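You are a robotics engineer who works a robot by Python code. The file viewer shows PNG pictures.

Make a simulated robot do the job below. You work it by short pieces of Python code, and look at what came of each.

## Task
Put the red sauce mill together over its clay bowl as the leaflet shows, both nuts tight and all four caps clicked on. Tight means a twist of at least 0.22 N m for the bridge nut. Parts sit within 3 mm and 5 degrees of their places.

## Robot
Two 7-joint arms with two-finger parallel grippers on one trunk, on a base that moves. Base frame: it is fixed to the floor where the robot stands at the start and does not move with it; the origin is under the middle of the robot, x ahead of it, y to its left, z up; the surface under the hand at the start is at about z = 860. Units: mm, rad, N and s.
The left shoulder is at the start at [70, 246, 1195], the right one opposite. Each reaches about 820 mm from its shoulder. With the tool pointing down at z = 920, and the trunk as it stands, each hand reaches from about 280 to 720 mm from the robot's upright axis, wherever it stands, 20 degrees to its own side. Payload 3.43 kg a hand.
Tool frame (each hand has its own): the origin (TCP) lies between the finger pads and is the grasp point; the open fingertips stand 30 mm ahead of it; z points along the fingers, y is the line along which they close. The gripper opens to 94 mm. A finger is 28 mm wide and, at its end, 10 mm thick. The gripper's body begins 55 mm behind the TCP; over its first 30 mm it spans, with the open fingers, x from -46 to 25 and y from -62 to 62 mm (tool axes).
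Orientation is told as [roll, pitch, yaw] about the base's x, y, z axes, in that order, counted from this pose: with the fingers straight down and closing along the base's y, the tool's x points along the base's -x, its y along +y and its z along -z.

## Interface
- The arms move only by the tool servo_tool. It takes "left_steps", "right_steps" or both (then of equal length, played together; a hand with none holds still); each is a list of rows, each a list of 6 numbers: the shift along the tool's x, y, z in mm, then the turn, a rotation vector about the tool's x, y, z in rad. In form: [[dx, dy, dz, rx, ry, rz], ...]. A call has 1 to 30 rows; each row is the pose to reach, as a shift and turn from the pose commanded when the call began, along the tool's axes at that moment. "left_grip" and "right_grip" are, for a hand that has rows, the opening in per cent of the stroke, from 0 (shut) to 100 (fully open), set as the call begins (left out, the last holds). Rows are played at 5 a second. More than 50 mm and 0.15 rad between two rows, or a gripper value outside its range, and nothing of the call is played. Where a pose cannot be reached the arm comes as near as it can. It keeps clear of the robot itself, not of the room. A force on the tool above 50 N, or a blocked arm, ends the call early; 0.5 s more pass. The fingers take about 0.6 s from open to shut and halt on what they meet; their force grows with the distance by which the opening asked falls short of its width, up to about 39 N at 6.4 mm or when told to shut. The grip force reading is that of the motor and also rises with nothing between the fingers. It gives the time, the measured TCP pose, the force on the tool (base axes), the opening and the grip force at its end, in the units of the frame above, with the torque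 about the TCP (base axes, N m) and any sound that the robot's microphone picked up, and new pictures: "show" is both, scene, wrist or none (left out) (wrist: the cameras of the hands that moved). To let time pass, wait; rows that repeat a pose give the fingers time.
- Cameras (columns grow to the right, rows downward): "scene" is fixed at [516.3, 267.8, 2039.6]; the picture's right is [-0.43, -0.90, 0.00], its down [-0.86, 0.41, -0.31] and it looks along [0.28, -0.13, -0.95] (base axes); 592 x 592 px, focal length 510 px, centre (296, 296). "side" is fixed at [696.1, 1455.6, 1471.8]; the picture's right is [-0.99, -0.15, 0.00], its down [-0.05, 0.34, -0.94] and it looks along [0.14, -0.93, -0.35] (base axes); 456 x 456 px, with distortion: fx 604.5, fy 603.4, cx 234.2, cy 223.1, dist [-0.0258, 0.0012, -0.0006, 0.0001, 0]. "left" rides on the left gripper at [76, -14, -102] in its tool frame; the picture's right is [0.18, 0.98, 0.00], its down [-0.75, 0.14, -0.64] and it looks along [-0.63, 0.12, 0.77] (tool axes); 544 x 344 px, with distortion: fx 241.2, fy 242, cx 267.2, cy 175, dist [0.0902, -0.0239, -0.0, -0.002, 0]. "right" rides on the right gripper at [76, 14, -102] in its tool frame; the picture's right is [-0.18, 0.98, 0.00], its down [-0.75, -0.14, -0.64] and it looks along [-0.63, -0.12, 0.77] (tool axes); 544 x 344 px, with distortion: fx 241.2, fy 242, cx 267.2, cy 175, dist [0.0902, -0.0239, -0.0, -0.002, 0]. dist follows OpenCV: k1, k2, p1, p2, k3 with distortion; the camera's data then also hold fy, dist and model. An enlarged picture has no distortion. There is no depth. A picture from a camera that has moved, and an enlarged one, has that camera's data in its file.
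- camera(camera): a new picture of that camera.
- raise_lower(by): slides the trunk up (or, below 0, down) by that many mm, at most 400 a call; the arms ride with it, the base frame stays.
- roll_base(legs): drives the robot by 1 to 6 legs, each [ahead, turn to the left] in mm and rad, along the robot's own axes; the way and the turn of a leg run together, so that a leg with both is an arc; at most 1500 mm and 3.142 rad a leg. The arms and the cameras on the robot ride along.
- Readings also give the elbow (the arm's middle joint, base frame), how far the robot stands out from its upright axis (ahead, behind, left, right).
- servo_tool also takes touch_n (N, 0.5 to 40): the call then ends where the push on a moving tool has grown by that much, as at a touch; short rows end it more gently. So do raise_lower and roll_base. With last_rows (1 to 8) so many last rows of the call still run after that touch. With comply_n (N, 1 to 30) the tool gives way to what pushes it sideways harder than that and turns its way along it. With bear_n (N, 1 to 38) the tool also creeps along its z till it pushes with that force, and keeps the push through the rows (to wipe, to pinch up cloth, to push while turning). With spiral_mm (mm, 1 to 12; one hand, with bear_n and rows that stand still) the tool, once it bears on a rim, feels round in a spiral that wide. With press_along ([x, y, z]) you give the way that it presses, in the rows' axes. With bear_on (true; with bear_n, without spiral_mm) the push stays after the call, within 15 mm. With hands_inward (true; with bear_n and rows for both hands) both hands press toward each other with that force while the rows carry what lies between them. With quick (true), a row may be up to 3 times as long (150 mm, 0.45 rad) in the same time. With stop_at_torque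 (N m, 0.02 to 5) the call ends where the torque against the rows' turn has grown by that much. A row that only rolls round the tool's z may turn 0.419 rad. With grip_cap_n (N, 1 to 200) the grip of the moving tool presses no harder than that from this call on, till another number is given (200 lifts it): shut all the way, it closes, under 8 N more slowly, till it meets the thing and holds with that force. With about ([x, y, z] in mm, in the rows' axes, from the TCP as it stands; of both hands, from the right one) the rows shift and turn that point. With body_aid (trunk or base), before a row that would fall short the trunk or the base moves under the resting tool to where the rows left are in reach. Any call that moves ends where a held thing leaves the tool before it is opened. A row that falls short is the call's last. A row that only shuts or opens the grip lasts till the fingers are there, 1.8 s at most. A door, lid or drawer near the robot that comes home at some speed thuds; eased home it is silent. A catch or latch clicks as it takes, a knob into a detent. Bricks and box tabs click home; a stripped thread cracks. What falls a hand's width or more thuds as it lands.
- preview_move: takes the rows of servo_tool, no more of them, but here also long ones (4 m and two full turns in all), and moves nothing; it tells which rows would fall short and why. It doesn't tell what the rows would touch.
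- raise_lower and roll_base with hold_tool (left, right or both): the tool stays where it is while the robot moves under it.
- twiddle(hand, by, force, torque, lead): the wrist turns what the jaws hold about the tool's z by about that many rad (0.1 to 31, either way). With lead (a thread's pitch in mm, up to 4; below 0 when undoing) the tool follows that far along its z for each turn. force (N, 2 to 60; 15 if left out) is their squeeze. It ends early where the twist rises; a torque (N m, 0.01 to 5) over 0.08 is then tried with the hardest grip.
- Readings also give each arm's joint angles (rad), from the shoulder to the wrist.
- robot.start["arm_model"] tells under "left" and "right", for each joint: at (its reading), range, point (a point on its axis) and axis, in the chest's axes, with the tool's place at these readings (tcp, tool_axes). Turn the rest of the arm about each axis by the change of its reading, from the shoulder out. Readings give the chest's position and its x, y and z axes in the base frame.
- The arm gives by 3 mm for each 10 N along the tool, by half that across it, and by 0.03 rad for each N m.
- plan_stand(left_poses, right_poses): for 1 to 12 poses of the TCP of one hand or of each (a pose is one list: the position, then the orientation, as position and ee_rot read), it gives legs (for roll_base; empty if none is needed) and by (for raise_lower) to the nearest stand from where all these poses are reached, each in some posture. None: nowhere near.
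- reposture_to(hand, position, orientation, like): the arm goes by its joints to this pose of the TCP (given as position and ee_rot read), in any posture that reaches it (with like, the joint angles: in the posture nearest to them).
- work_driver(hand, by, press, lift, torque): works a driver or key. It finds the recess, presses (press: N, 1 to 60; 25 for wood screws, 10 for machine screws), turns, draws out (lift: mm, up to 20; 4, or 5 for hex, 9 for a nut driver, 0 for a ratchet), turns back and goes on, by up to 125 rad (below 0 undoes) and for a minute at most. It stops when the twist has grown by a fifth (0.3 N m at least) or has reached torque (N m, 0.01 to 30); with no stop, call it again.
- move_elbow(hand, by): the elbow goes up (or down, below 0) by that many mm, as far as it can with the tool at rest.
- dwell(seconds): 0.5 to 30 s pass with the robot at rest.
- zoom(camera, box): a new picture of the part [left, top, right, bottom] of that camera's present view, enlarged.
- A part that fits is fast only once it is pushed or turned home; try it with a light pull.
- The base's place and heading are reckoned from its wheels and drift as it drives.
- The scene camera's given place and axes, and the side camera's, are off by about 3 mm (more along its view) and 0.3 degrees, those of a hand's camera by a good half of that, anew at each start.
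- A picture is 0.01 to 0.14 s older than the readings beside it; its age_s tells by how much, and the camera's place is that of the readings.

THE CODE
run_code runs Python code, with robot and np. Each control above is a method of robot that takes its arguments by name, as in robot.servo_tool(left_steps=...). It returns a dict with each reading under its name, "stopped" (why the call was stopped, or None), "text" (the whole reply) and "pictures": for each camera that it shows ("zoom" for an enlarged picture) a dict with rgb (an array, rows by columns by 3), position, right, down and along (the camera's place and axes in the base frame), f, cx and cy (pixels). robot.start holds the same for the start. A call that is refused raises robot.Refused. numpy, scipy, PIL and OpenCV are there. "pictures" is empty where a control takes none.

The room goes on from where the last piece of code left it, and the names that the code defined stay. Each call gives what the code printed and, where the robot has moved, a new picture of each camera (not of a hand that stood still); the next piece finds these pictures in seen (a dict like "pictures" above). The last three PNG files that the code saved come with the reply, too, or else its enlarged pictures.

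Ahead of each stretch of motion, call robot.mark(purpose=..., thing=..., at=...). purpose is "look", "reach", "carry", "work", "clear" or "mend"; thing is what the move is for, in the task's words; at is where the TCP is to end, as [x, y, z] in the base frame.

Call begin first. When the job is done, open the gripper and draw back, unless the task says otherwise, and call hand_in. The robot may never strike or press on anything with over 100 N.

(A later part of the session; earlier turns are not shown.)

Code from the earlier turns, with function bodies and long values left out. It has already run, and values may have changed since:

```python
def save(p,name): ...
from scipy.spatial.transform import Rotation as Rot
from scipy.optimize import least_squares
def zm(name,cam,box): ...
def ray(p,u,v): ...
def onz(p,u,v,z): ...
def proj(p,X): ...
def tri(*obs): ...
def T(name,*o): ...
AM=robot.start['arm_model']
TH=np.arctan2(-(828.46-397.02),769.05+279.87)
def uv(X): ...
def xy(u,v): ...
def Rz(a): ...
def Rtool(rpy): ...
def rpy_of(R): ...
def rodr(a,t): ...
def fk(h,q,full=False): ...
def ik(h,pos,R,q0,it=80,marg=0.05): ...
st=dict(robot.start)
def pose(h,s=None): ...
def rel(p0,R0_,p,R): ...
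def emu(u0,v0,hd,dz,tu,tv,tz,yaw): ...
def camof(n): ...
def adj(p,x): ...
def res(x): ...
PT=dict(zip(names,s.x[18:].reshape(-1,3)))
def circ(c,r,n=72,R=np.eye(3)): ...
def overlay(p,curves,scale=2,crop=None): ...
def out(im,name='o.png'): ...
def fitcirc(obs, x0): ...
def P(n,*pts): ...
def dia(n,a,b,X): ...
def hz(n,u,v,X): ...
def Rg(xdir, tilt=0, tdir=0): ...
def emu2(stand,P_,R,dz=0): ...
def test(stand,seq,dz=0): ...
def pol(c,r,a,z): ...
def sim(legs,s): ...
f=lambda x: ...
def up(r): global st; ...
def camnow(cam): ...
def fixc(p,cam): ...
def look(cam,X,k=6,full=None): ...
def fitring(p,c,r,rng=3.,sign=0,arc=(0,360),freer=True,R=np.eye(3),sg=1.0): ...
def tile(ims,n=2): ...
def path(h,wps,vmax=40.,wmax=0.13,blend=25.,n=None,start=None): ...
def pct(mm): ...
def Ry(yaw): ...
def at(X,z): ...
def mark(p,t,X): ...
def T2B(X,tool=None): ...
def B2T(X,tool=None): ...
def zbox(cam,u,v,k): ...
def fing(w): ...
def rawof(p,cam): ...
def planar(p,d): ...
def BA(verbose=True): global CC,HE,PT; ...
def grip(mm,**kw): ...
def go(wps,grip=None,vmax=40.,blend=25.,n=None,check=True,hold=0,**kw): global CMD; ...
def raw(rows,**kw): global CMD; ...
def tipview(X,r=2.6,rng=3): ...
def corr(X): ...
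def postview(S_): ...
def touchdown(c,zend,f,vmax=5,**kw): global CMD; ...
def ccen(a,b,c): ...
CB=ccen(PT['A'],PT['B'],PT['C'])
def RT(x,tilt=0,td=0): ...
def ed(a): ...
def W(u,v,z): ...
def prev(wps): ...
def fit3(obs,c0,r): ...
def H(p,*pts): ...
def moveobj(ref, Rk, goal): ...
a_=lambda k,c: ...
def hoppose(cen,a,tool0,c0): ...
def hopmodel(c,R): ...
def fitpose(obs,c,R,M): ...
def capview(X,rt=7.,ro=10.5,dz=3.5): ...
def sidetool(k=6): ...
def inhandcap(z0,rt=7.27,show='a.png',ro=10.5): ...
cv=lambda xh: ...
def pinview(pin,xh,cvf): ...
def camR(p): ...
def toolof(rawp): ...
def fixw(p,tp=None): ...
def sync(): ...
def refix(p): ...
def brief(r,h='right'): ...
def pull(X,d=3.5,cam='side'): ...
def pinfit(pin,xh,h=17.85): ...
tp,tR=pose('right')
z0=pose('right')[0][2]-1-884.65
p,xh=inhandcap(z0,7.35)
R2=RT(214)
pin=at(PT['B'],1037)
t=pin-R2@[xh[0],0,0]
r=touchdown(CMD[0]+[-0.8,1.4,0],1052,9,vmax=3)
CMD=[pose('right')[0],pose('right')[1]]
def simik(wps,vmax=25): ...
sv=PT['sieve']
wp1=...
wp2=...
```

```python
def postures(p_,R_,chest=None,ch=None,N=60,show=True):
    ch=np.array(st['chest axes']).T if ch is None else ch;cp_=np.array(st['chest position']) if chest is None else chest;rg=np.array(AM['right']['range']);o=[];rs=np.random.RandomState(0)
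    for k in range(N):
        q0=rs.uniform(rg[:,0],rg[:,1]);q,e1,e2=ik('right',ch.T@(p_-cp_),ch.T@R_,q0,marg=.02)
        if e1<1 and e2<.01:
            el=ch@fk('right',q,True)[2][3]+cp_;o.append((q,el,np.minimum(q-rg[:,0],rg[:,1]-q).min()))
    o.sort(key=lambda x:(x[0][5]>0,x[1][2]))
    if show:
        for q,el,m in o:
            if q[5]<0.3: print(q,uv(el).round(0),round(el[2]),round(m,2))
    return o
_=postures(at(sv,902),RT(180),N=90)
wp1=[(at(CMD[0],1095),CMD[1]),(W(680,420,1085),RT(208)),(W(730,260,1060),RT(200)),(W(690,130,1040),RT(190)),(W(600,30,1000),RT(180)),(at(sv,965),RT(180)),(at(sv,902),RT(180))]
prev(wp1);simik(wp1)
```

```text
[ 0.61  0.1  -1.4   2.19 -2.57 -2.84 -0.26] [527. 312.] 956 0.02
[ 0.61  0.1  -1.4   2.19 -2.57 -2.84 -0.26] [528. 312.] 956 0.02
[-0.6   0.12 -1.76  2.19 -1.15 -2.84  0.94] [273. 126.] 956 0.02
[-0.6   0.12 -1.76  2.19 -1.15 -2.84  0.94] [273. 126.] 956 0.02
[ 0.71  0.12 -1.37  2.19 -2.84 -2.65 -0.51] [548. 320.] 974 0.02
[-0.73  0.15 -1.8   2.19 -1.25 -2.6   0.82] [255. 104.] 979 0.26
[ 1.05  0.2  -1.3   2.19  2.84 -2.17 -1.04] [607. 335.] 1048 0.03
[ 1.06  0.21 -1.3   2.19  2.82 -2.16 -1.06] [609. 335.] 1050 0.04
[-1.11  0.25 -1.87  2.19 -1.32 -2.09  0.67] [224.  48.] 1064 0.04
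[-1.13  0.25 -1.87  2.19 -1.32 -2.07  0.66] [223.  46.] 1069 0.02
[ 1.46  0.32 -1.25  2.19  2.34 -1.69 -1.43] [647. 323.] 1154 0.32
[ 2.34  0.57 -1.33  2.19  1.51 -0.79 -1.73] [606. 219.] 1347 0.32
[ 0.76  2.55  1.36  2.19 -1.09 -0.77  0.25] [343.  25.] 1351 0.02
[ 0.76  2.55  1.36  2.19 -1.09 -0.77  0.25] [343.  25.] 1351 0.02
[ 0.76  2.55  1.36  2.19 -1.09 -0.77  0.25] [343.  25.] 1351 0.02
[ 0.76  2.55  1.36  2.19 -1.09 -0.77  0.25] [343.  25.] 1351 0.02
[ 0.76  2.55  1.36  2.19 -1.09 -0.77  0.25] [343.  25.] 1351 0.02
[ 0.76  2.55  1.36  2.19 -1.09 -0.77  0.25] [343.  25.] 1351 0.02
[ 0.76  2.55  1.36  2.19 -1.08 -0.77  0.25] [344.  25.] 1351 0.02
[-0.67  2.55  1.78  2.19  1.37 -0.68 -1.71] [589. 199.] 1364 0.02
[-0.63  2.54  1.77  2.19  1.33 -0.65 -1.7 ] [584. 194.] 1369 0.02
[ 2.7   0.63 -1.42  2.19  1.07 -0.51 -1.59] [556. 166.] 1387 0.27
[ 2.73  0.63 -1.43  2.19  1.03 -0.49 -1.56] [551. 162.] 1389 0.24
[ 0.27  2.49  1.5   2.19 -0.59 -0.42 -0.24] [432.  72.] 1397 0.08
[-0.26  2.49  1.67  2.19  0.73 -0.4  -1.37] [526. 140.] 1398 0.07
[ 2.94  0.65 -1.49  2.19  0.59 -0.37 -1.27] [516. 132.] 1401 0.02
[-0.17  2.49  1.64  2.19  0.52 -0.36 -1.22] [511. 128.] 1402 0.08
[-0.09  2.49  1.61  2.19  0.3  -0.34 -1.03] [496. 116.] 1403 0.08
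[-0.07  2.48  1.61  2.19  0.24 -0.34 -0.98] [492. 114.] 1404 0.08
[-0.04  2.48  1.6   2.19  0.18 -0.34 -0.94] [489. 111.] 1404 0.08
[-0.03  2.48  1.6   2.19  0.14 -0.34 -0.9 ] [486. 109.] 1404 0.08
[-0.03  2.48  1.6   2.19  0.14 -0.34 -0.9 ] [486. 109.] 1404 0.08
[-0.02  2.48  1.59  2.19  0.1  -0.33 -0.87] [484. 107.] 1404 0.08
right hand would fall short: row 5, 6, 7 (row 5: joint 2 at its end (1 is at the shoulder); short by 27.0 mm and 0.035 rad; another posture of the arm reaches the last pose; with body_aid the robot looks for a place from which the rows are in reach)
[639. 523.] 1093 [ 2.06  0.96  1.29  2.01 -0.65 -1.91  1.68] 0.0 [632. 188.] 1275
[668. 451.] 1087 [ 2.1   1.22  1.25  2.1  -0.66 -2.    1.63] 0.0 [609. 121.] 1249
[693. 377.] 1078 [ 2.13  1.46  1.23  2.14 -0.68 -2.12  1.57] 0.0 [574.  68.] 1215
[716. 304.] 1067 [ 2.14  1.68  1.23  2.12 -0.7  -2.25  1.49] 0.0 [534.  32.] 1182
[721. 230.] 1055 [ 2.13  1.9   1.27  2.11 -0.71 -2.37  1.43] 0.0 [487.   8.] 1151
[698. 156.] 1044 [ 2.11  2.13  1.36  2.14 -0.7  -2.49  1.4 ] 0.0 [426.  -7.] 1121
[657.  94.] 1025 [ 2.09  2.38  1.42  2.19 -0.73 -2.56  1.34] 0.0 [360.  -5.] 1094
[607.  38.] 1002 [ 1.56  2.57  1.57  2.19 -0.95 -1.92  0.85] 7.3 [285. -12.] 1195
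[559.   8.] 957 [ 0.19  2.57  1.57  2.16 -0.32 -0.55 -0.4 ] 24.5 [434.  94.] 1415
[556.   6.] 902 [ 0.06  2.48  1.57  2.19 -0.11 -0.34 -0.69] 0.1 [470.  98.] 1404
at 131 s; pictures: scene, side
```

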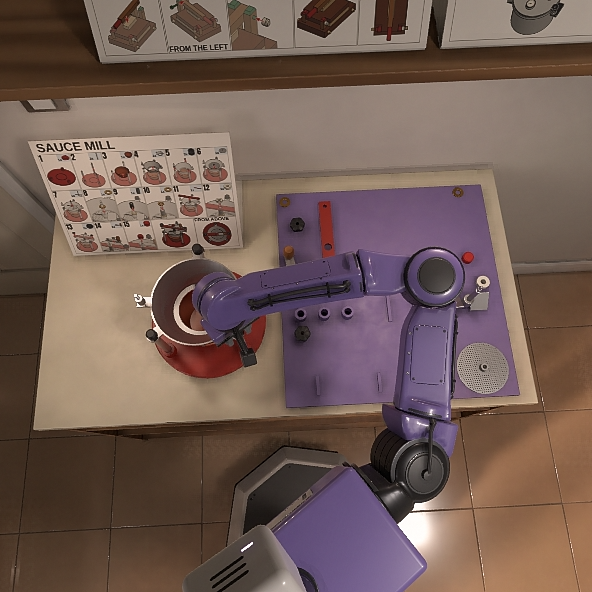

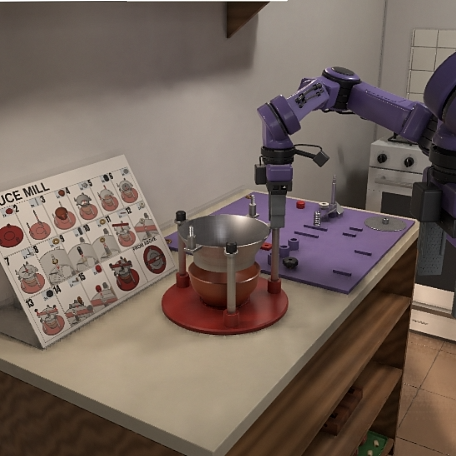

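```python
RG=np.array(AM['right']['range'])
def chest(stand,z=1194.):
    u0,v0,hd=stand;return W(u0,v0,z),Rz(np.radians(hd)+TH)
def simseq(stand,z,q,start,seq,pr=True):
    cp_,ch=chest(stand,z);cur=start
    for n,p_,R_ in seq:
        rows=path('right',[(p_,R_)],20,start=cur);worst=0;mm=9;zl=1e9
        for l in rows:
            pp=cur[0]+cur[1]@l[:3];RR=cur[1]@Rot.from_rotvec(l[3:]).as_matrix()
            q,e1,e2=ik('right',ch.T@(pp-cp_),ch.T@RR,q,marg=0.02);worst=max(worst,e1)
        el=ch@fk('right',q,True)[2][3]+cp_;cur=(p_,R_)
        if pr: print(f'{n:8s}',q,'err',round(worst,1),'elb',uv(el).round(0),round(el[2]))
    return q,cur
print(uv(st['chest position']),st['robot x, y, heading'])
S1=(*uv(st['chest position']),np.degrees(st['robot x, y, heading'][2]-TH)-.3)
mid=(W(770,330,1060),RT(205))
q,_=simseq(S1,1193,np.array(st['right_joint angles']),tuple(CMD),[('up',at(CMD[0],1095),CMD[1]),('a',W(660,440,1095),RT(210)),('mid',*mid)])
o=postures(*mid,N=60,show=False);o=[x for x in o if x[0][5]<0 and x[0][0]>1.5];best=max(o,key=lambda x:x[1][2]);print(best)
ro=PT['rot']
seq=[('r1',W(730,180,1040),RT(195)),('r2',W(640,70,1020),RT(185)),('sv hov',at(sv,960),RT(180)),('sieve',at(sv,902),RT(180)),('up',at(sv,950),RT(180)),('c1',W(620,130,990),RT(190)),('c2',W(760,330,1100),RT(205)),('c3',W(730,520,1125),RT(214)),('mill',at(CB,1125),RT(214)),('mill',at(CB,1000),RT(214)),('mill',at(CB,1115),RT(214)),
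('b',W(770,350,1100),RT(205)),('rot hov',at(ro,1050),RT(180)),('rot',at(ro,965),RT(180)),('rot up',at(ro,1030),RT(180)),('c2',W(790,330,1160),RT(195)),('mill',at(CB,1190),RT(214)),('mill',at(CB,1065),RT(214)),('mill',at(CB,1150),RT(214))]
qq,cur=simseq(S1,1193,best[0],mid,seq)
```

```text
[164.86 428.85] [317.7, 332.3, 0.232]
up       [ 2.05  0.86  1.3   1.96 -0.64 -1.88  1.69] err 0.2 elb [636. 216.] 1283
a        [ 2.13  1.25  1.25  2.14 -0.63 -2.04  1.65] err 0.2 elb [603. 111.] 1247
mid      [ 2.07  1.49  1.21  1.89 -0.78 -2.09  1.29] err 0.2 elb [570.  63.] 1208
(array([ 2.82,  0.26, -0.39,  1.89,  0.12, -1.  ,  0.09]), array([ 568.76,   51.9 , 1447.13]), np.float64(0.14642687791240627))
r1       [ 2.95  0.3  -0.81  2.04  0.14 -0.87 -0.2 ] err 0.2 elb [484. 224.] 1455
r2       [ 2.95  0.26 -1.24  2.19  0.36 -0.75 -0.65] err 0.2 elb [474. 222.] 1459
sv hov   [ 2.95  0.45 -1.53  2.24  0.53 -0.55 -1.13] err 0.1 elb [493. 172.] 1435
sieve    [ 2.95  0.65 -1.49  2.19  0.58 -0.37 -1.26] err 0.1 elb [515. 131.] 1401
up       [ 2.92  0.49 -1.52  2.24  0.59 -0.52 -1.19] err 0.2 elb [502. 168.] 1429
c1       [ 2.8   0.15 -1.11  2.38  0.65 -0.62 -0.94] err 0.2 elb [492. 275.] 1455
c2       [ 2.69 -0.17 -0.66  1.9   0.8  -1.2  -0.32] err 0.2 elb [465. 379.] 1443
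c3       [ 2.69 -0.38 -0.33  1.69  0.91 -1.37  0.03] err 0.1 elb [425. 433.] 1425
mill     [ 2.59 -0.38 -0.11  1.42  0.82 -1.43  0.39] err 0.1 elb [439. 450.] 1408
mill     [ 2.39 -0.38 -0.08  1.5   0.71 -1.08  0.26] err 0.3 elb [470. 473.] 1371
mill     [ 2.59 -0.34 -0.06  1.43  0.75 -1.38  0.4 ] err 0.2 elb [447. 444.] 1410
b        [ 2.77 -0.01 -0.49  1.85  0.53 -1.14 -0.09] err 0.1 elb [477. 334.] 1453
rot hov  [ 2.92  0.41 -1.21  1.84  0.36 -0.99 -0.42] err 0.1 elb [499. 193.] 1440
rot      [ 2.83  0.59 -1.15  1.85  0.3  -0.75 -0.5 ] err 0.3 elb [536. 166.] 1405
rot up   [ 2.9   0.44 -1.2   1.85  0.34 -0.93 -0.44] err 0.3 elb [508. 187.] 1433
c2       [ 2.79 -0.02 -0.58  1.7   0.62 -1.37  0.1 ] err 0.2 elb [471. 331.] 1456
mill     [ 2.65 -0.34 -0.1   1.31  0.84 -1.63  0.51] err 0.1 elb [436. 434.] 1421
mill     [ 2.51 -0.38 -0.09  1.48  0.76 -1.25  0.32] err 0.2 elb [452. 460.] 1394
mill     [ 2.62 -0.34 -0.08  1.38  0.79 -1.5   0.45] err 0.2 elb [441. 439.] 1416
at 131 s; pictures: none, as the robot has not moved
```

```python
mark('reach','sieve',at(sv,902))
go([(at(CMD[0],1098),None),(W(660,440,1098),RT(210)),mid],blend=20)
r=up(robot.move_elbow(hand='right',by=float(1447-st['right_elbow'][2])));brief(r)
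wp1=[(W(730,190,1045),RT(195)),(W(630,90,1030),RT(185)),(at(sv,975),RT(180)),(at(sv,932),RT(180))]
prev(wp1+[(at(sv,902),RT(180))]);simik(wp1)
```

```text
t 133.2 stop: False pos [ 835.55   12.96 1059.37] rpy [-0.002, 0.003, 0.049] F [0.0, 0.6, 0.5] T [0.0, -0.01, -0.02] w 31.6 g 0.0 q [2.15, 1.49, 1.13, 1.9, -0.77, -2.09, 1.3] elb [570.  61.] 1210.1 trunk 1191.9
   err [-2.09  0.68 -0.63] [-0.0024, 0.0025, 0.0028]
t 135.0 stop: False pos [ 835.14   11.72 1061.08] rpy [-0.003, 0.003, 0.048] F [-0.3, 0.1, 0.0] T [0.01, -0.02, -0.05] w 31.6 g 0.1 q [2.95, 1.33, 0.23, 1.91, -0.76, -1.85, 1.14] elb [561.  65.] 1262.4 trunk 1193.9
   > right hand out of reach, approached as far as the arm can: row 1
right hand would fall short: row 3, 4, 5 (row 3: joint 2 at its end (1 is at the shoulder); short by 96.0 mm and 0.07 rad; another posture of the arm reaches the last pose; with body_aid the robot looks for a place from which the rows are in reach)
[759. 292.] 1056 [ 2.96  1.72  0.41  1.96 -0.76 -2.32  1.42] 0.1 [548.  45.] 1160
[746. 246.] 1051 [ 2.77  1.92  0.71  2.01 -0.66 -2.63  1.6 ] 0.0 [519.  36.] 1111
[732. 201.] 1046 [ 2.59  2.04  0.94  2.05 -0.58 -2.77  1.66] 0.0 [486.  24.] 1092
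[704. 164.] 1041 [ 2.42  2.16  1.13  2.13 -0.52 -2.84  1.69] 0.0 [445.  12.] 1081
[671. 131.] 1036 [ 2.29  2.3   1.29  2.2  -0.5  -2.86  1.67] 0.0 [399.   5.] 1075
[637.  97.] 1030 [ 2.2   2.45  1.4   2.26 -0.51 -2.86  1.6 ] 0.0 [352.   5.] 1069
[608.  65.] 1013 [ 1.68  2.57  1.57  2.27 -0.9  -2.08  0.97] 2.6 [286. -11.] 1168
[579.  32.] 992 [ 1.21  2.57  1.6   2.2  -0.98 -1.55  0.65] 30.1 [297.  -4.] 1275
[558.   8.] 965 [ 0.26  2.57  1.57  2.15 -0.42 -0.6  -0.28] 30.3 [423.  86.] 1413
[556.   6.] 932 [ 0.07  2.57  1.57  2.21 -0.1  -0.43 -0.65] 4.6 [456. 109.] 1420
at 135 s; pictures: scene, right, side
```

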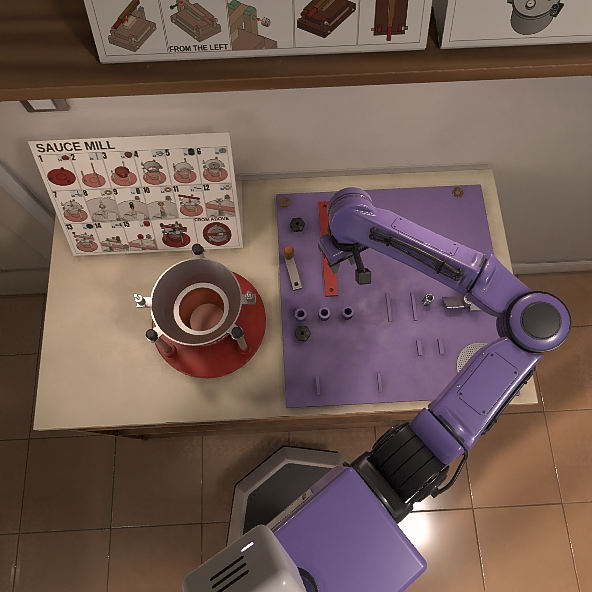

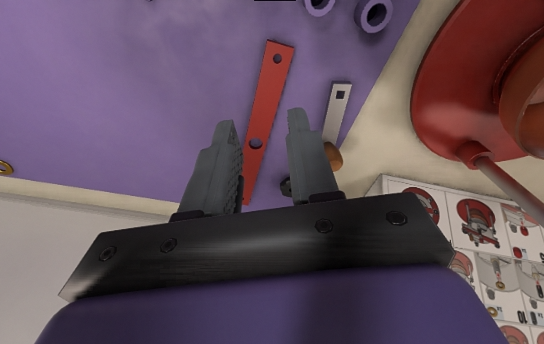

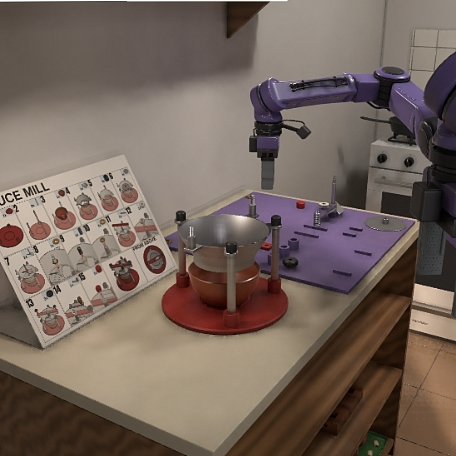

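```python
cp_=np.array(st['chest position']);ch=np.array(st['chest axes']).T;q0=np.array(st['right_joint angles'])
def qfor(p_,R_,like):
    q,e1,e2=ik('right',ch.T@(p_-cp_),ch.T@R_,like,marg=.08);return q,e1
for tgt in [at(sv,1010),W(640,90,1060),W(700,170,1080)]:
    q1,e=qfor(tgt,RT(185),np.array([2.85,0.4,-1.4,2.2,0.6,-0.7,-0.9]));print('target',q1,e)
    for s_ in np.linspace(0,1,7):
        p_,R_,P_,_=fk('right',q0+s_*(q1-q0),True);p_=ch@p_+cp_;el=ch@P_[3]+cp_;print('  ',uv(p_).round(0),round(p_[2]),'tilt',round(np.degrees(np.arccos(-(ch@R_)[2,2]))),uv(el).round(0),round(el[2]))
```

```text
target [ 2.89  0.3  -1.56  2.25  0.62 -0.74 -1.2 ] 0.00326146797682642
   [767. 329.] 1062 tilt 0 [561.  64.] 1262
   [697. 316.] 996 tilt 19 [560.  81.] 1299
   [637. 280.] 958 tilt 33 [555. 100.] 1335
   [598. 233.] 942 tilt 39 [545. 123.] 1369
   [580. 174.] 942 tilt 34 [530. 149.] 1401
   [573.  97.] 961 tilt 20 [510. 180.] 1430
code66:8: RuntimeWarning: invalid value encountered in arccos
  p_,R_,P_,_=fk('right',q0+s_*(q1-q0),True);p_=ch@p_+cp_;el=ch@P_[3]+cp_;print('  ',uv(p_).round(0),round(p_[2]),'tilt',round(np.degrees(np.arccos(-(ch@R_)[2,2]))),uv(el).round(0),round(el[2]))
Traceback (most recent call last):
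  File "code66", line 8, in <module>
    p_,R_,P_,_=fk('right',q0+s_*(q1-q0),True);p_=ch@p_+cp_;el=ch@P_[3]+cp_;print('  ',uv(p_).round(0),round(p_[2]),'tilt',round(np.degrees(np.arccos(-(ch@R_)[2,2]))),uv(el).round(0),round(el[2]))
                                                                                                                          ~~~~~^^^^^^^^^^^^^^^^^^^^^^^^^^^^^^^^^^^^^^
ValueError: cannot convert float NaN to integer
at 135 s; pictures: none, as the robot has not moved
```

```python
def swivel(p_,R_,q,ztop=1500):
    p_=ch.T@(p_-cp_);R_=ch.T@R_;q,_,_=ik('right',p_,R_,q,marg=-1);m=q[0];zl=-1e9
    for k in range(300):
        p,Rc,P_,A=fk('right',q,True);J=np.vstack([np.cross(A,p-P_).T/300,A.T]);nv=np.linalg.svd(J)[2][-1]
        z1=fk('right',q+.02*nv,True)[2][3][2]
        if z1<P_[3][2]: nv=-nv
        if P_[3][2]<=zl+0.01: break
        zl=P_[3][2];q,_,_=ik('right',p_,R_,q+.04*nv,marg=-1);m=max(m,q[0])
    return m,q,zl+cp_[2]
for w in[(770,330,1000),(800,330,1020),(800,300,980),(830,330,1040),(830,300,1000),(860,300,1030)]:
    print(w,swivel(W(*w),RT(205),q0))
```

```text
(770, 330, 1000) (np.float64(2.8746738472960027), array([ 2.65,  0.23, -0.41,  1.91,  0.22, -0.81, -0.08]), np.float64(1427.6693872593657))
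(800, 330, 1020) (np.float64(2.7975243564834407), array([ 2.62,  0.23, -0.42,  1.78,  0.28, -0.93, -0.07]), np.float64(1422.4635883977808))
(800, 300, 980) (np.float64(2.8209770622351926), array([ 2.56,  0.31, -0.45,  1.79,  0.24, -0.81, -0.17]), np.float64(1406.5490564041004))
(830, 330, 1040) (np.float64(2.723077211257684), array([ 2.58,  0.26, -0.42,  1.63,  0.3 , -1.05, -0.03]), np.float64(1414.7658080118085))
(830, 300, 1000) (np.float64(2.7211377084718404), array([ 2.53,  0.32, -0.45,  1.66,  0.27, -0.94, -0.13]), np.float64(1400.2932771388648))
(860, 300, 1030) (np.float64(2.6529527709330045), array([ 2.52,  0.36, -0.43,  1.5 ,  0.28, -1.09, -0.06]), np.float64(1395.05499196462))
at 135 s; pictures: none, as the robot has not moved
```

```python
go([(W(785,325,1015),RT(203))])
r=up(robot.move_elbow(hand='right',by=float(1425-st['right_elbow'][2])));brief(r)
wp1=[(W(700,190,1005),RT(195)),(W(605,70,990),RT(185)),(at(sv,965),RT(180)),(at(sv,932),RT(180))]
prev(wp1+[(at(sv,902),RT(180))]);simik(wp1)
```

```text
t 136.3 stop: False pos [ 849.78    1.78 1014.28] rpy [0.001, -0.005, 0.015] F [-0.2, -0.2, -0.1] T [-0.02, 0.0, 0.01] w 31.6 g 0.1 q [2.69, 1.41, 0.4, 1.86, -0.9, -1.77, 1.11] elb [570.  64.] 1232.0 trunk 1193.9
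   err [ 0.16 -0.18 -0.72] [0.0008, -0.0046, 0.0036]
t 138.4 stop: False pos [ 849.79    1.82 1014.26] rpy [0.001, -0.006, 0.016] F [0.7, 0.5, -0.1] T [-0.04, 0.0, 0.0] w 31.6 g 0.1 q [2.75, 0.44, -0.32, 1.86, -0.13, -0.91, 0.24] elb [544. 234.] 1422.8 trunk 1194.1
every row is in reach
[765. 293.] 1013 [ 2.83  0.45 -0.41  1.95 -0.16 -0.87  0.22] 0.0 [529. 217.] 1429
[741. 255.] 1010 [ 2.93  0.45 -0.54  2.05 -0.2  -0.82  0.18] 0.0 [510. 198.] 1436
[717. 217.] 1007 [ 2.97  0.39 -0.69  2.13 -0.11 -0.75  0.01] 0.0 [493. 203.] 1447
[692. 180.] 1004 [ 2.97  0.32 -0.84  2.2   0.04 -0.69 -0.21] 0.0 [483. 214.] 1454
[664. 144.] 999 [ 2.97  0.28 -0.98  2.25  0.15 -0.64 -0.4 ] 0.0 [477. 218.] 1458
[636. 109.] 995 [ 2.97  0.28 -1.13  2.29  0.24 -0.61 -0.58] 0.0 [474. 216.] 1459
[608.  74.] 990 [ 2.97  0.3  -1.27  2.3   0.32 -0.59 -0.75] 0.0 [474. 208.] 1457
[582.  40.] 978 [ 2.97  0.36 -1.41  2.28  0.39 -0.57 -0.92] 0.0 [480. 191.] 1450
[560.  11.] 960 [ 2.97  0.45 -1.51  2.25  0.48 -0.53 -1.08] 0.0 [489. 169.] 1438
[556.   6.] 932 [ 2.97  0.55 -1.51  2.22  0.5  -0.45 -1.16] 0.1 [501. 148.] 1422
at 138 s; pictures: scene, right, side
```

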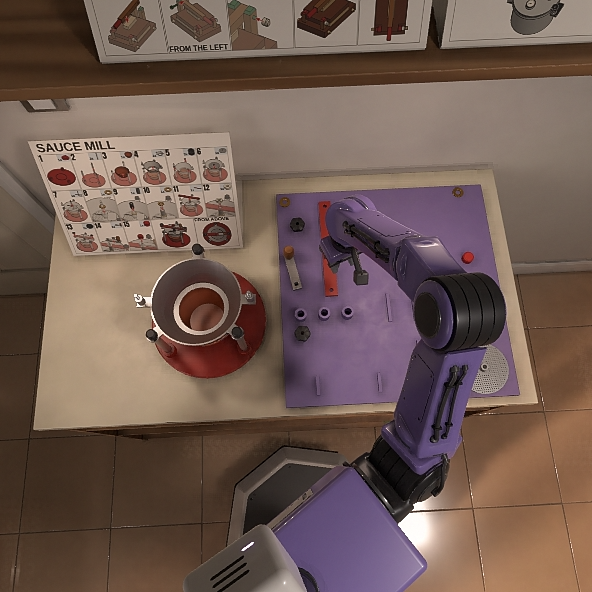

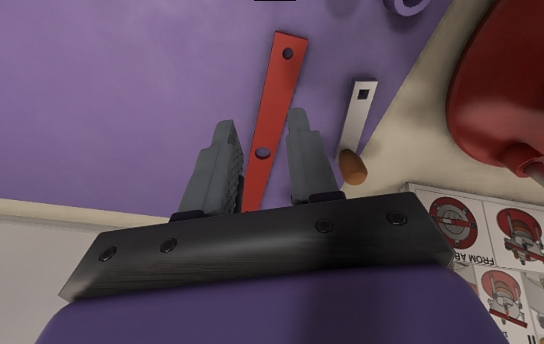

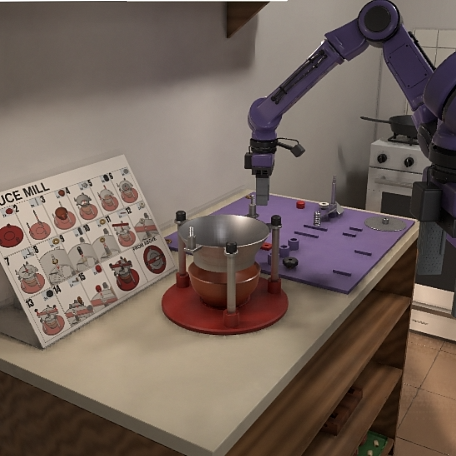

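```python
go(wp1,blend=20)
p=look('right',sv,5);c,rr,s_=fitring(p,sv,4.85,5,1);print(c,c-sv,rr,s_,B2T(c))
out(overlay(p,[circ(c,rr,24),circ(c,8.9,36),circ(at(c,869.8),8.9,36)],2),'a.png')
p2,cv_=sidetool();out(overlay(p2,cv_+[circ(sv,8.9,20),circ(at(sv,869.8),59.3,90)],2),'c.png')
```

```text
t 141.6 stop: False pos [ 517.22 -208.2   930.73] rpy [-0.004, -0.003, -0.388] F [0.3, 0.1, 0.2] T [0.02, 0.0, 0.0] w 31.6 g 0.0 q [2.93, 0.56, -1.51, 2.22, 0.59, -0.45, -1.23] elb [508. 155.] 1419.6 trunk 1193.1
   err [ 0.57 -2.47 -1.27] [-0.0048, -0.0014, 0.0026]
[ 518.86 -205.54  884.05] [2.21 0.19 0.  ] 5.037465005436963 0.9773295852102434 [-0.37  3.27 46.68]
at 142 s; pictures: scene, right, side, a.png, c.png
```

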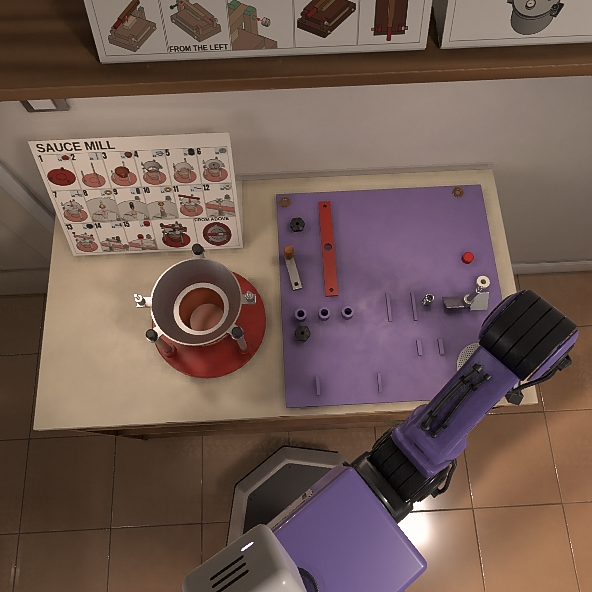

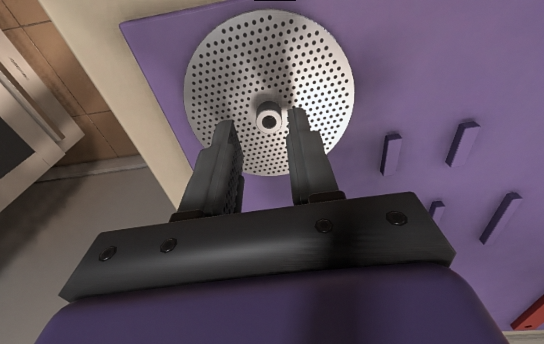

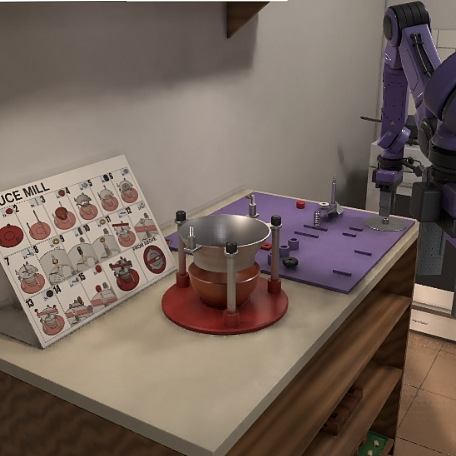

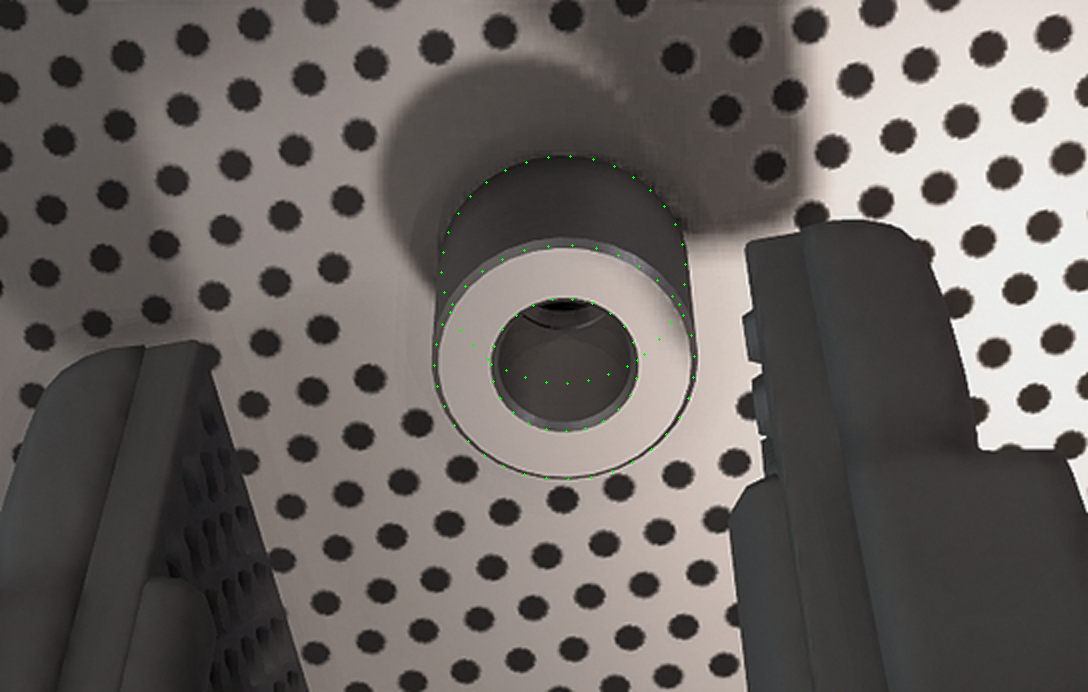

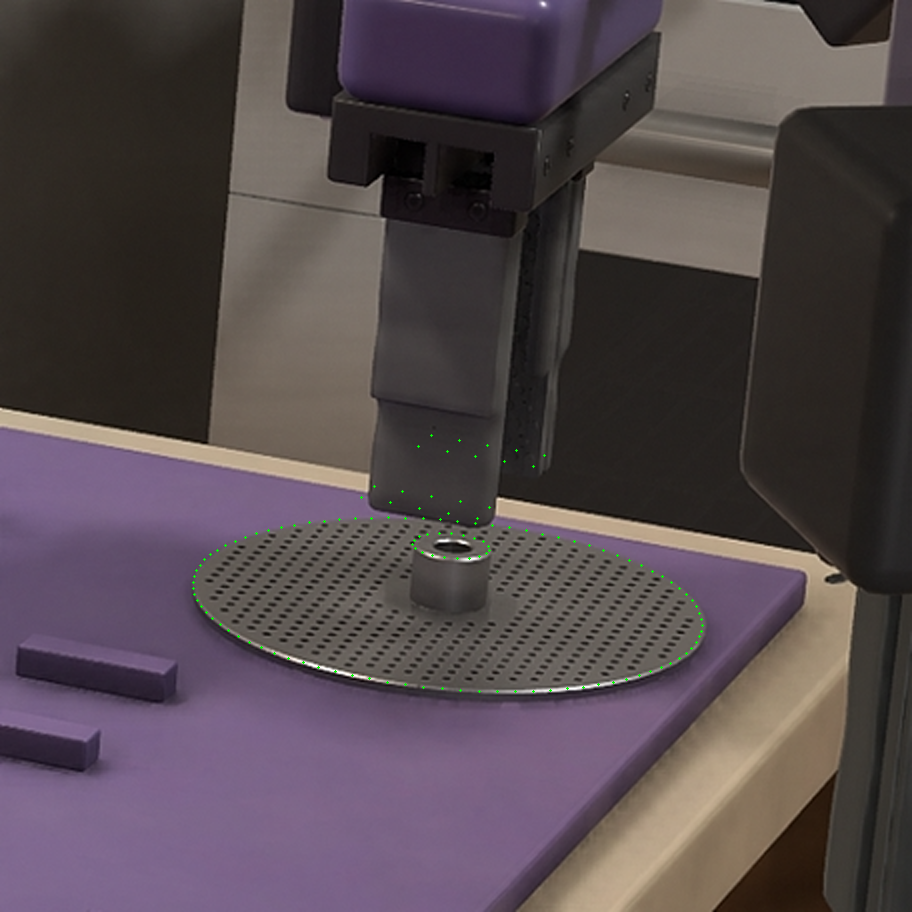

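```python
tp,tR=pose('right');t=CMD[0]+tR@[0.8,3.1,0]+[0,0,-27.0]
go([(at(t,t[2]+18),None),(t,None)],vmax=14,blend=5)
grip(0)
z0=pose('right')[0][2]-2.2-884.05;tR=pose('right')[1]
p=look('right',T2B([0,0,z0+8])[0],5);c,rr,s_=fitring(p,T2B([0,0,z0])[0],5.0,3,1,R=tR);xs=B2T(c);print('in hand',xs,rr,s_)
R2=RT(214);t=at(CB,0)-R2@[xs[0],xs[1],0]
mark('carry','sieve',at(t,999))
go([(at(CMD[0],965),None),(W(625,135,1000),RT(190)),(W(760,320,1110),RT(203)),(W(735,500,1130),RT(212)),(at(t,1125),R2),(at(t,1018),None)],blend=22)
pw=look('right',T2B([0,0,45])[0],1.8);cs=T2B(xs+[0,0,14.3])[0];tR=pose('right')[1];print(cs)
pc=look('scene',at(CB,1000),4.5)
cv2_=[circ(cs,59.3,90,tR),circ(at(CB,964),61,90)]
out(overlay(pw,cv2_,2),'a.png');out(overlay(pc,cv2_,2),'b.png')
```

```text
t 142.7 stop: False pos [ 517.87 -204.27  904.16] rpy [-0.003, -0.001, -0.386] F [0.5, -0.4, 0.4] T [0.0, -0.03, 0.03] w 31.6 g 0.0 q [2.9, 0.64, -1.48, 2.21, 0.7, -0.39, -1.36] elb [523. 141.] 1401.9 trunk 1192.6
   err [ 0.78 -1.71 -0.82] [-0.0028, -0.0001, 0.0046]
t 143.3 stop: False pos [ 517.88 -204.32  904.09] rpy [-0.003, -0.001, -0.386] F [0.1, -0.2, 0.2] T [0.03, 0.04, -0.02] w 17.1 g 38.9 q [2.9, 0.64, -1.48, 2.21, 0.7, -0.38, -1.36] elb [522. 140.] 1397.5 trunk 1192.6
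in hand [-0.76 -0.16 17.84] 4.939851358759054 0.7424863394262877
t 149.0 stop: False pos [ 891.06  317.65 1016.98] rpy [0.0, -0.002, 0.203] F [-0.9, -0.3, -1.3] T [0.02, 0.0, -0.03] w 17.1 g 38.7 q [2.44, -0.2, 0.1, 1.5, 0.39, -1.07, 0.45] elb [498. 438.] 1389.3 trunk 1192.6
   err [ 0.13 -1.17 -1.02] [0.0008, -0.0018, -0.0003]
[891.89 317.67 984.84]
at 149 s; pictures: scene, right, side, a.png, b.png
```

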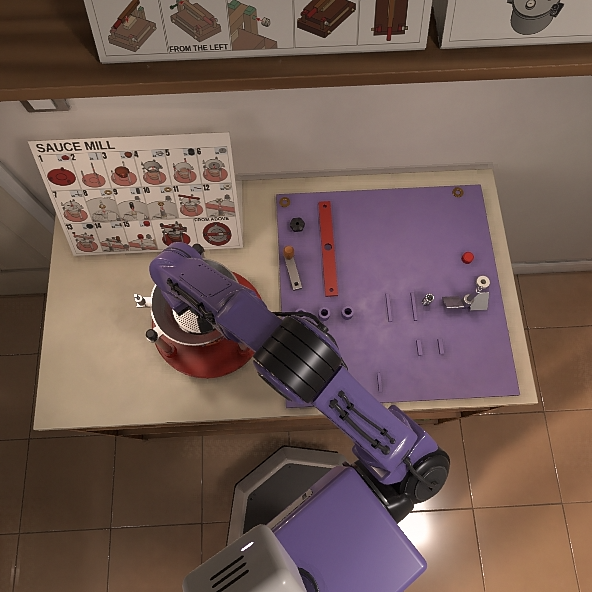

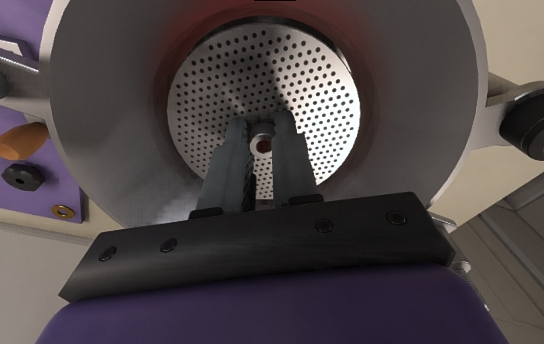

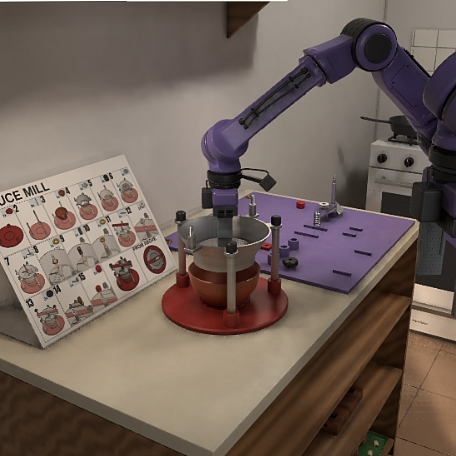

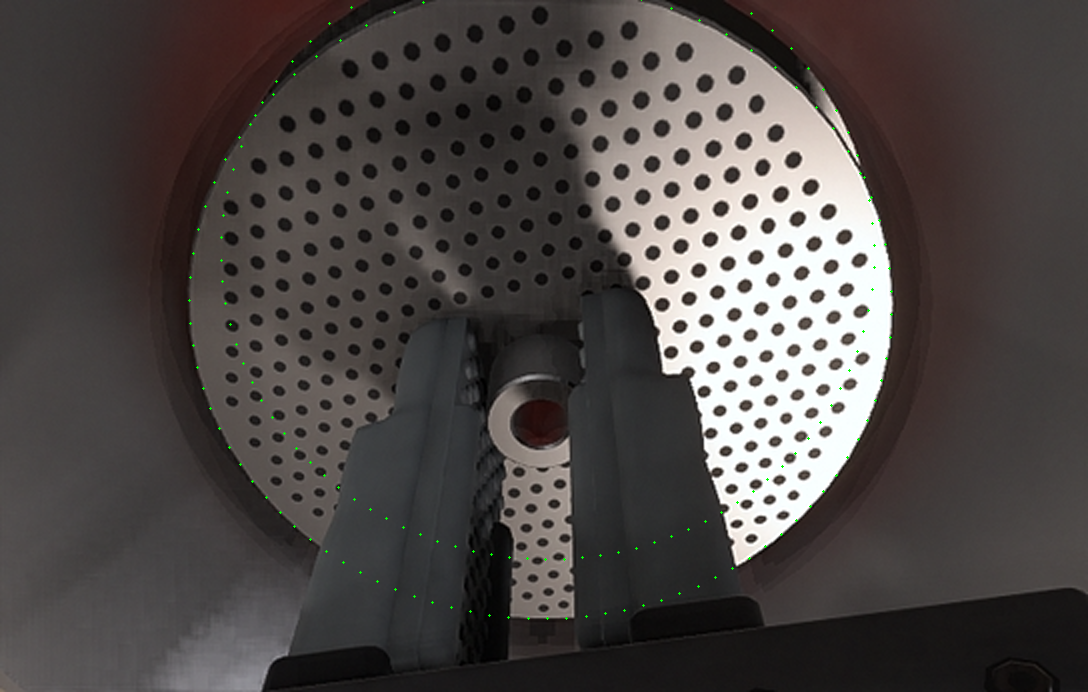

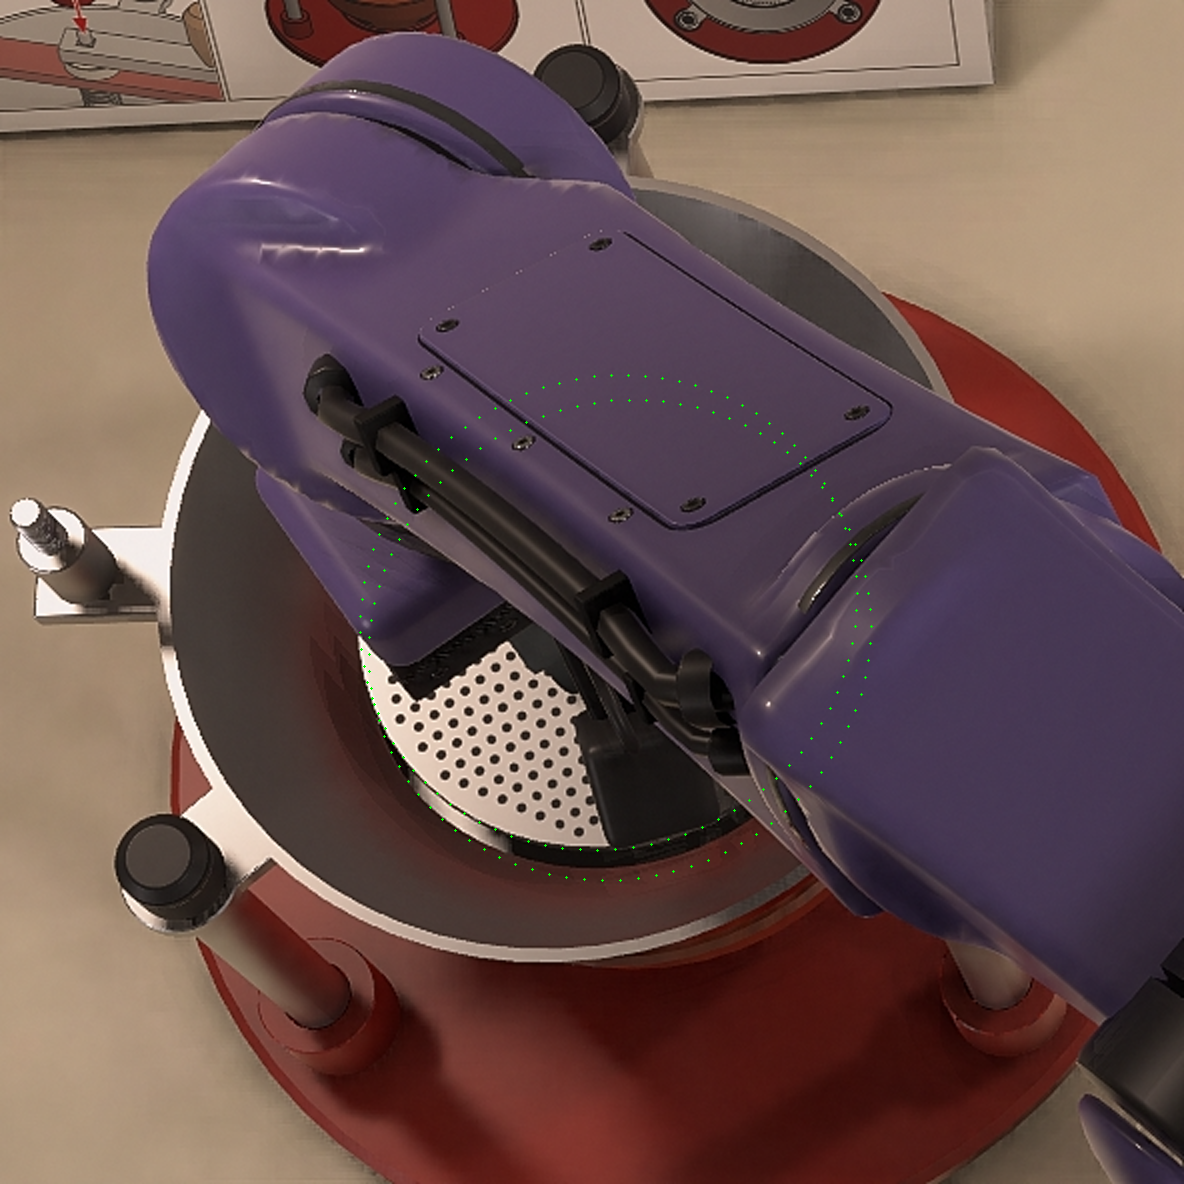

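```python
pf=fixw(camnow('right'))
ch_,rr,s_=fitring(pf,at(CB,1026),95.1,4,0,sg=.6);print(ch_,rr,s_)
cs2,rr2,s_=fitring(pw,cs,59.3,3,0,R=tR);print('sieve',cs2,rr2,s_)
ps=look('side',at(CB,1026),3.8);c_,rr3,s_=fitring(ps,at(CB,1026),95.1,3,0);print('side',c_,rr3,s_)
out(overlay(pf,[circ(ch_,rr,120),circ(at(ch_,977),61.5,90)],2),'a.png');out(overlay(ps,[circ(c_,rr3,90)]+sidetool()[1]+[T2B([[0,0,z] for z in range(-100,30,5)])],2),'b.png')
```

```text
[ 892.15  314.63 1026.  ] 95.50463030389282 0.3288455990321726
sieve [892.26 317.53 984.84] 59.46323806303992 0.7231280570860131
side [ 892.54  317.49 1026.  ] 95.4025744586287 0.47352526928553546
at 149 s; pictures: a.png, b.png
```

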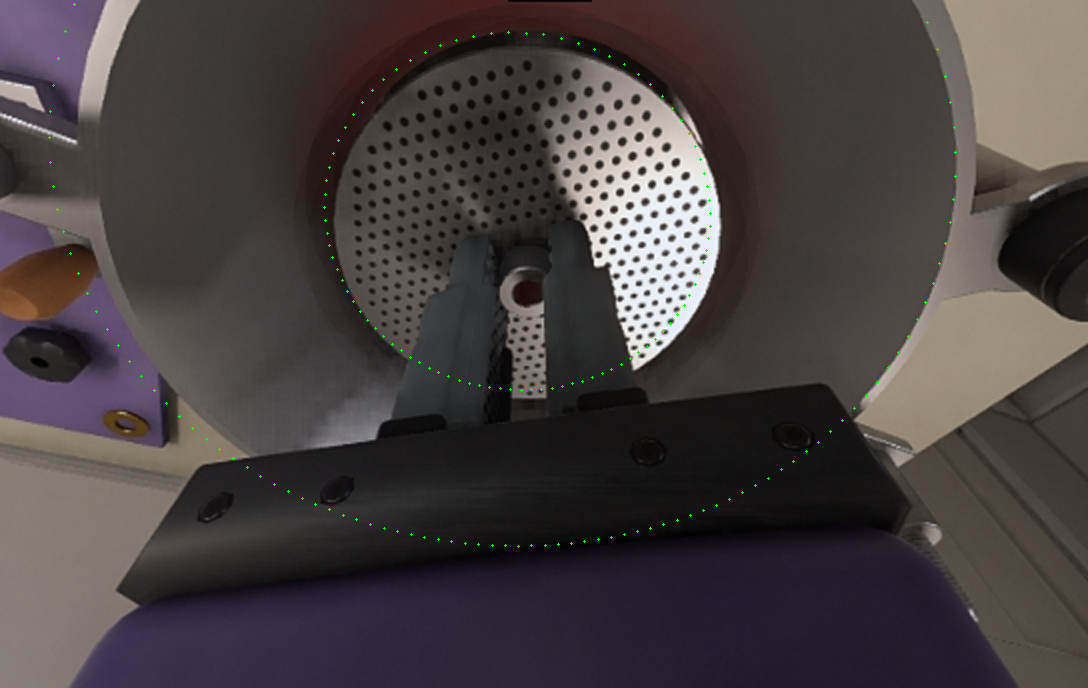

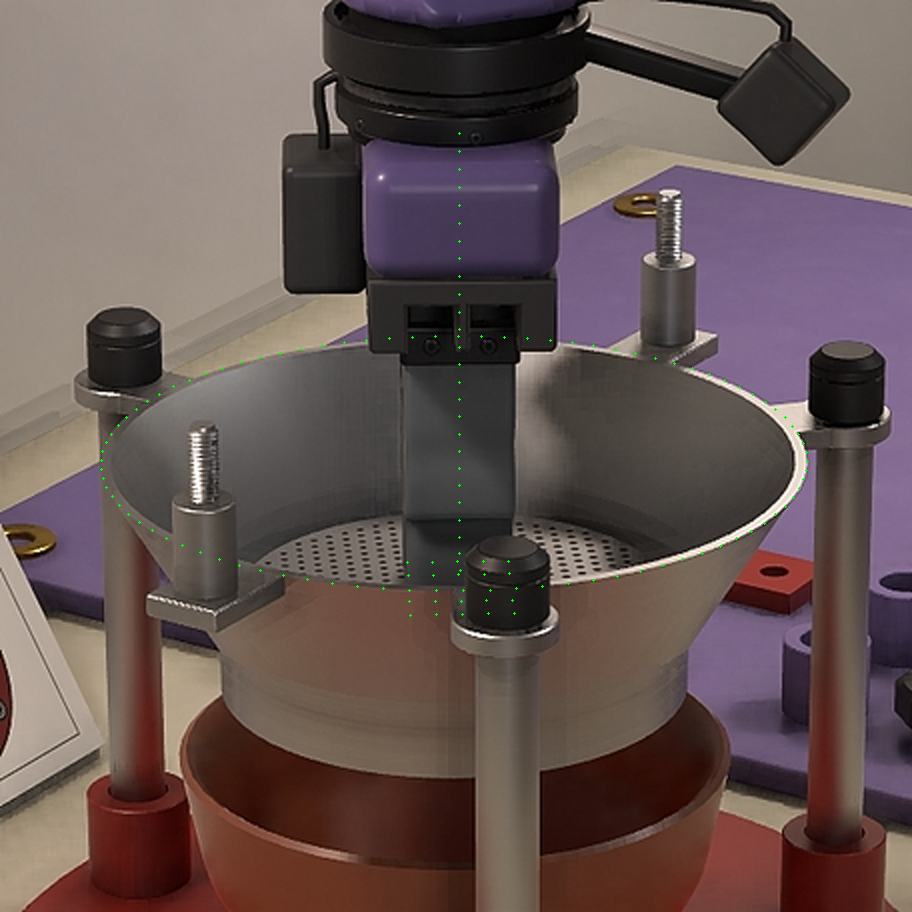

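```python
pts=[(79,150),(975,140),(98,0),(953,0),(120,315),(930,320),(200,425)]
s=least_squares(lambda x:[np.linalg.norm(onz(pf,(u-.5)/2,(v-.5)/2,1026)[:2]-x[:2])-x[2] for u,v in pts],[892,318,95]);print(s.x,s.fun)
d=np.r_[0.2,np.clip(s.x[1]-cs2[1],0,2.2),0];print(d)
r=touchdown(CMD[0]+d,992,5,vmax=3.5)
pw=look('right',T2B([0,0,45])[0],1.5);out(overlay(pw,[],2),'a.png')
```

```text
[891.99 318.4   95.4 ] [-0.98 -0.2   0.45  0.99 -0.71 -0.68  1.11]
[0.2  0.86 0.  ]
t 151.3 stop: True pos [893.71 320.07 999.74] rpy [-0.001, -0.005, 0.204] F [-0.3, 0.0, 0.0] T [-0.05, -0.01, 0.02] w 17.1 g 39.4 q [2.4, -0.2, 0.1, 1.5, 0.38, -1.02, 0.44] elb [504. 443.] 1381.9 trunk 1192.1
   > stopped in row 9 (right hand): the force on the tool changed by as much as was asked; the commanded pose now lies on the row's line, as far along as the tool got
   (cmd rebased)
at 151 s; pictures: scene, right, side, a.png
```

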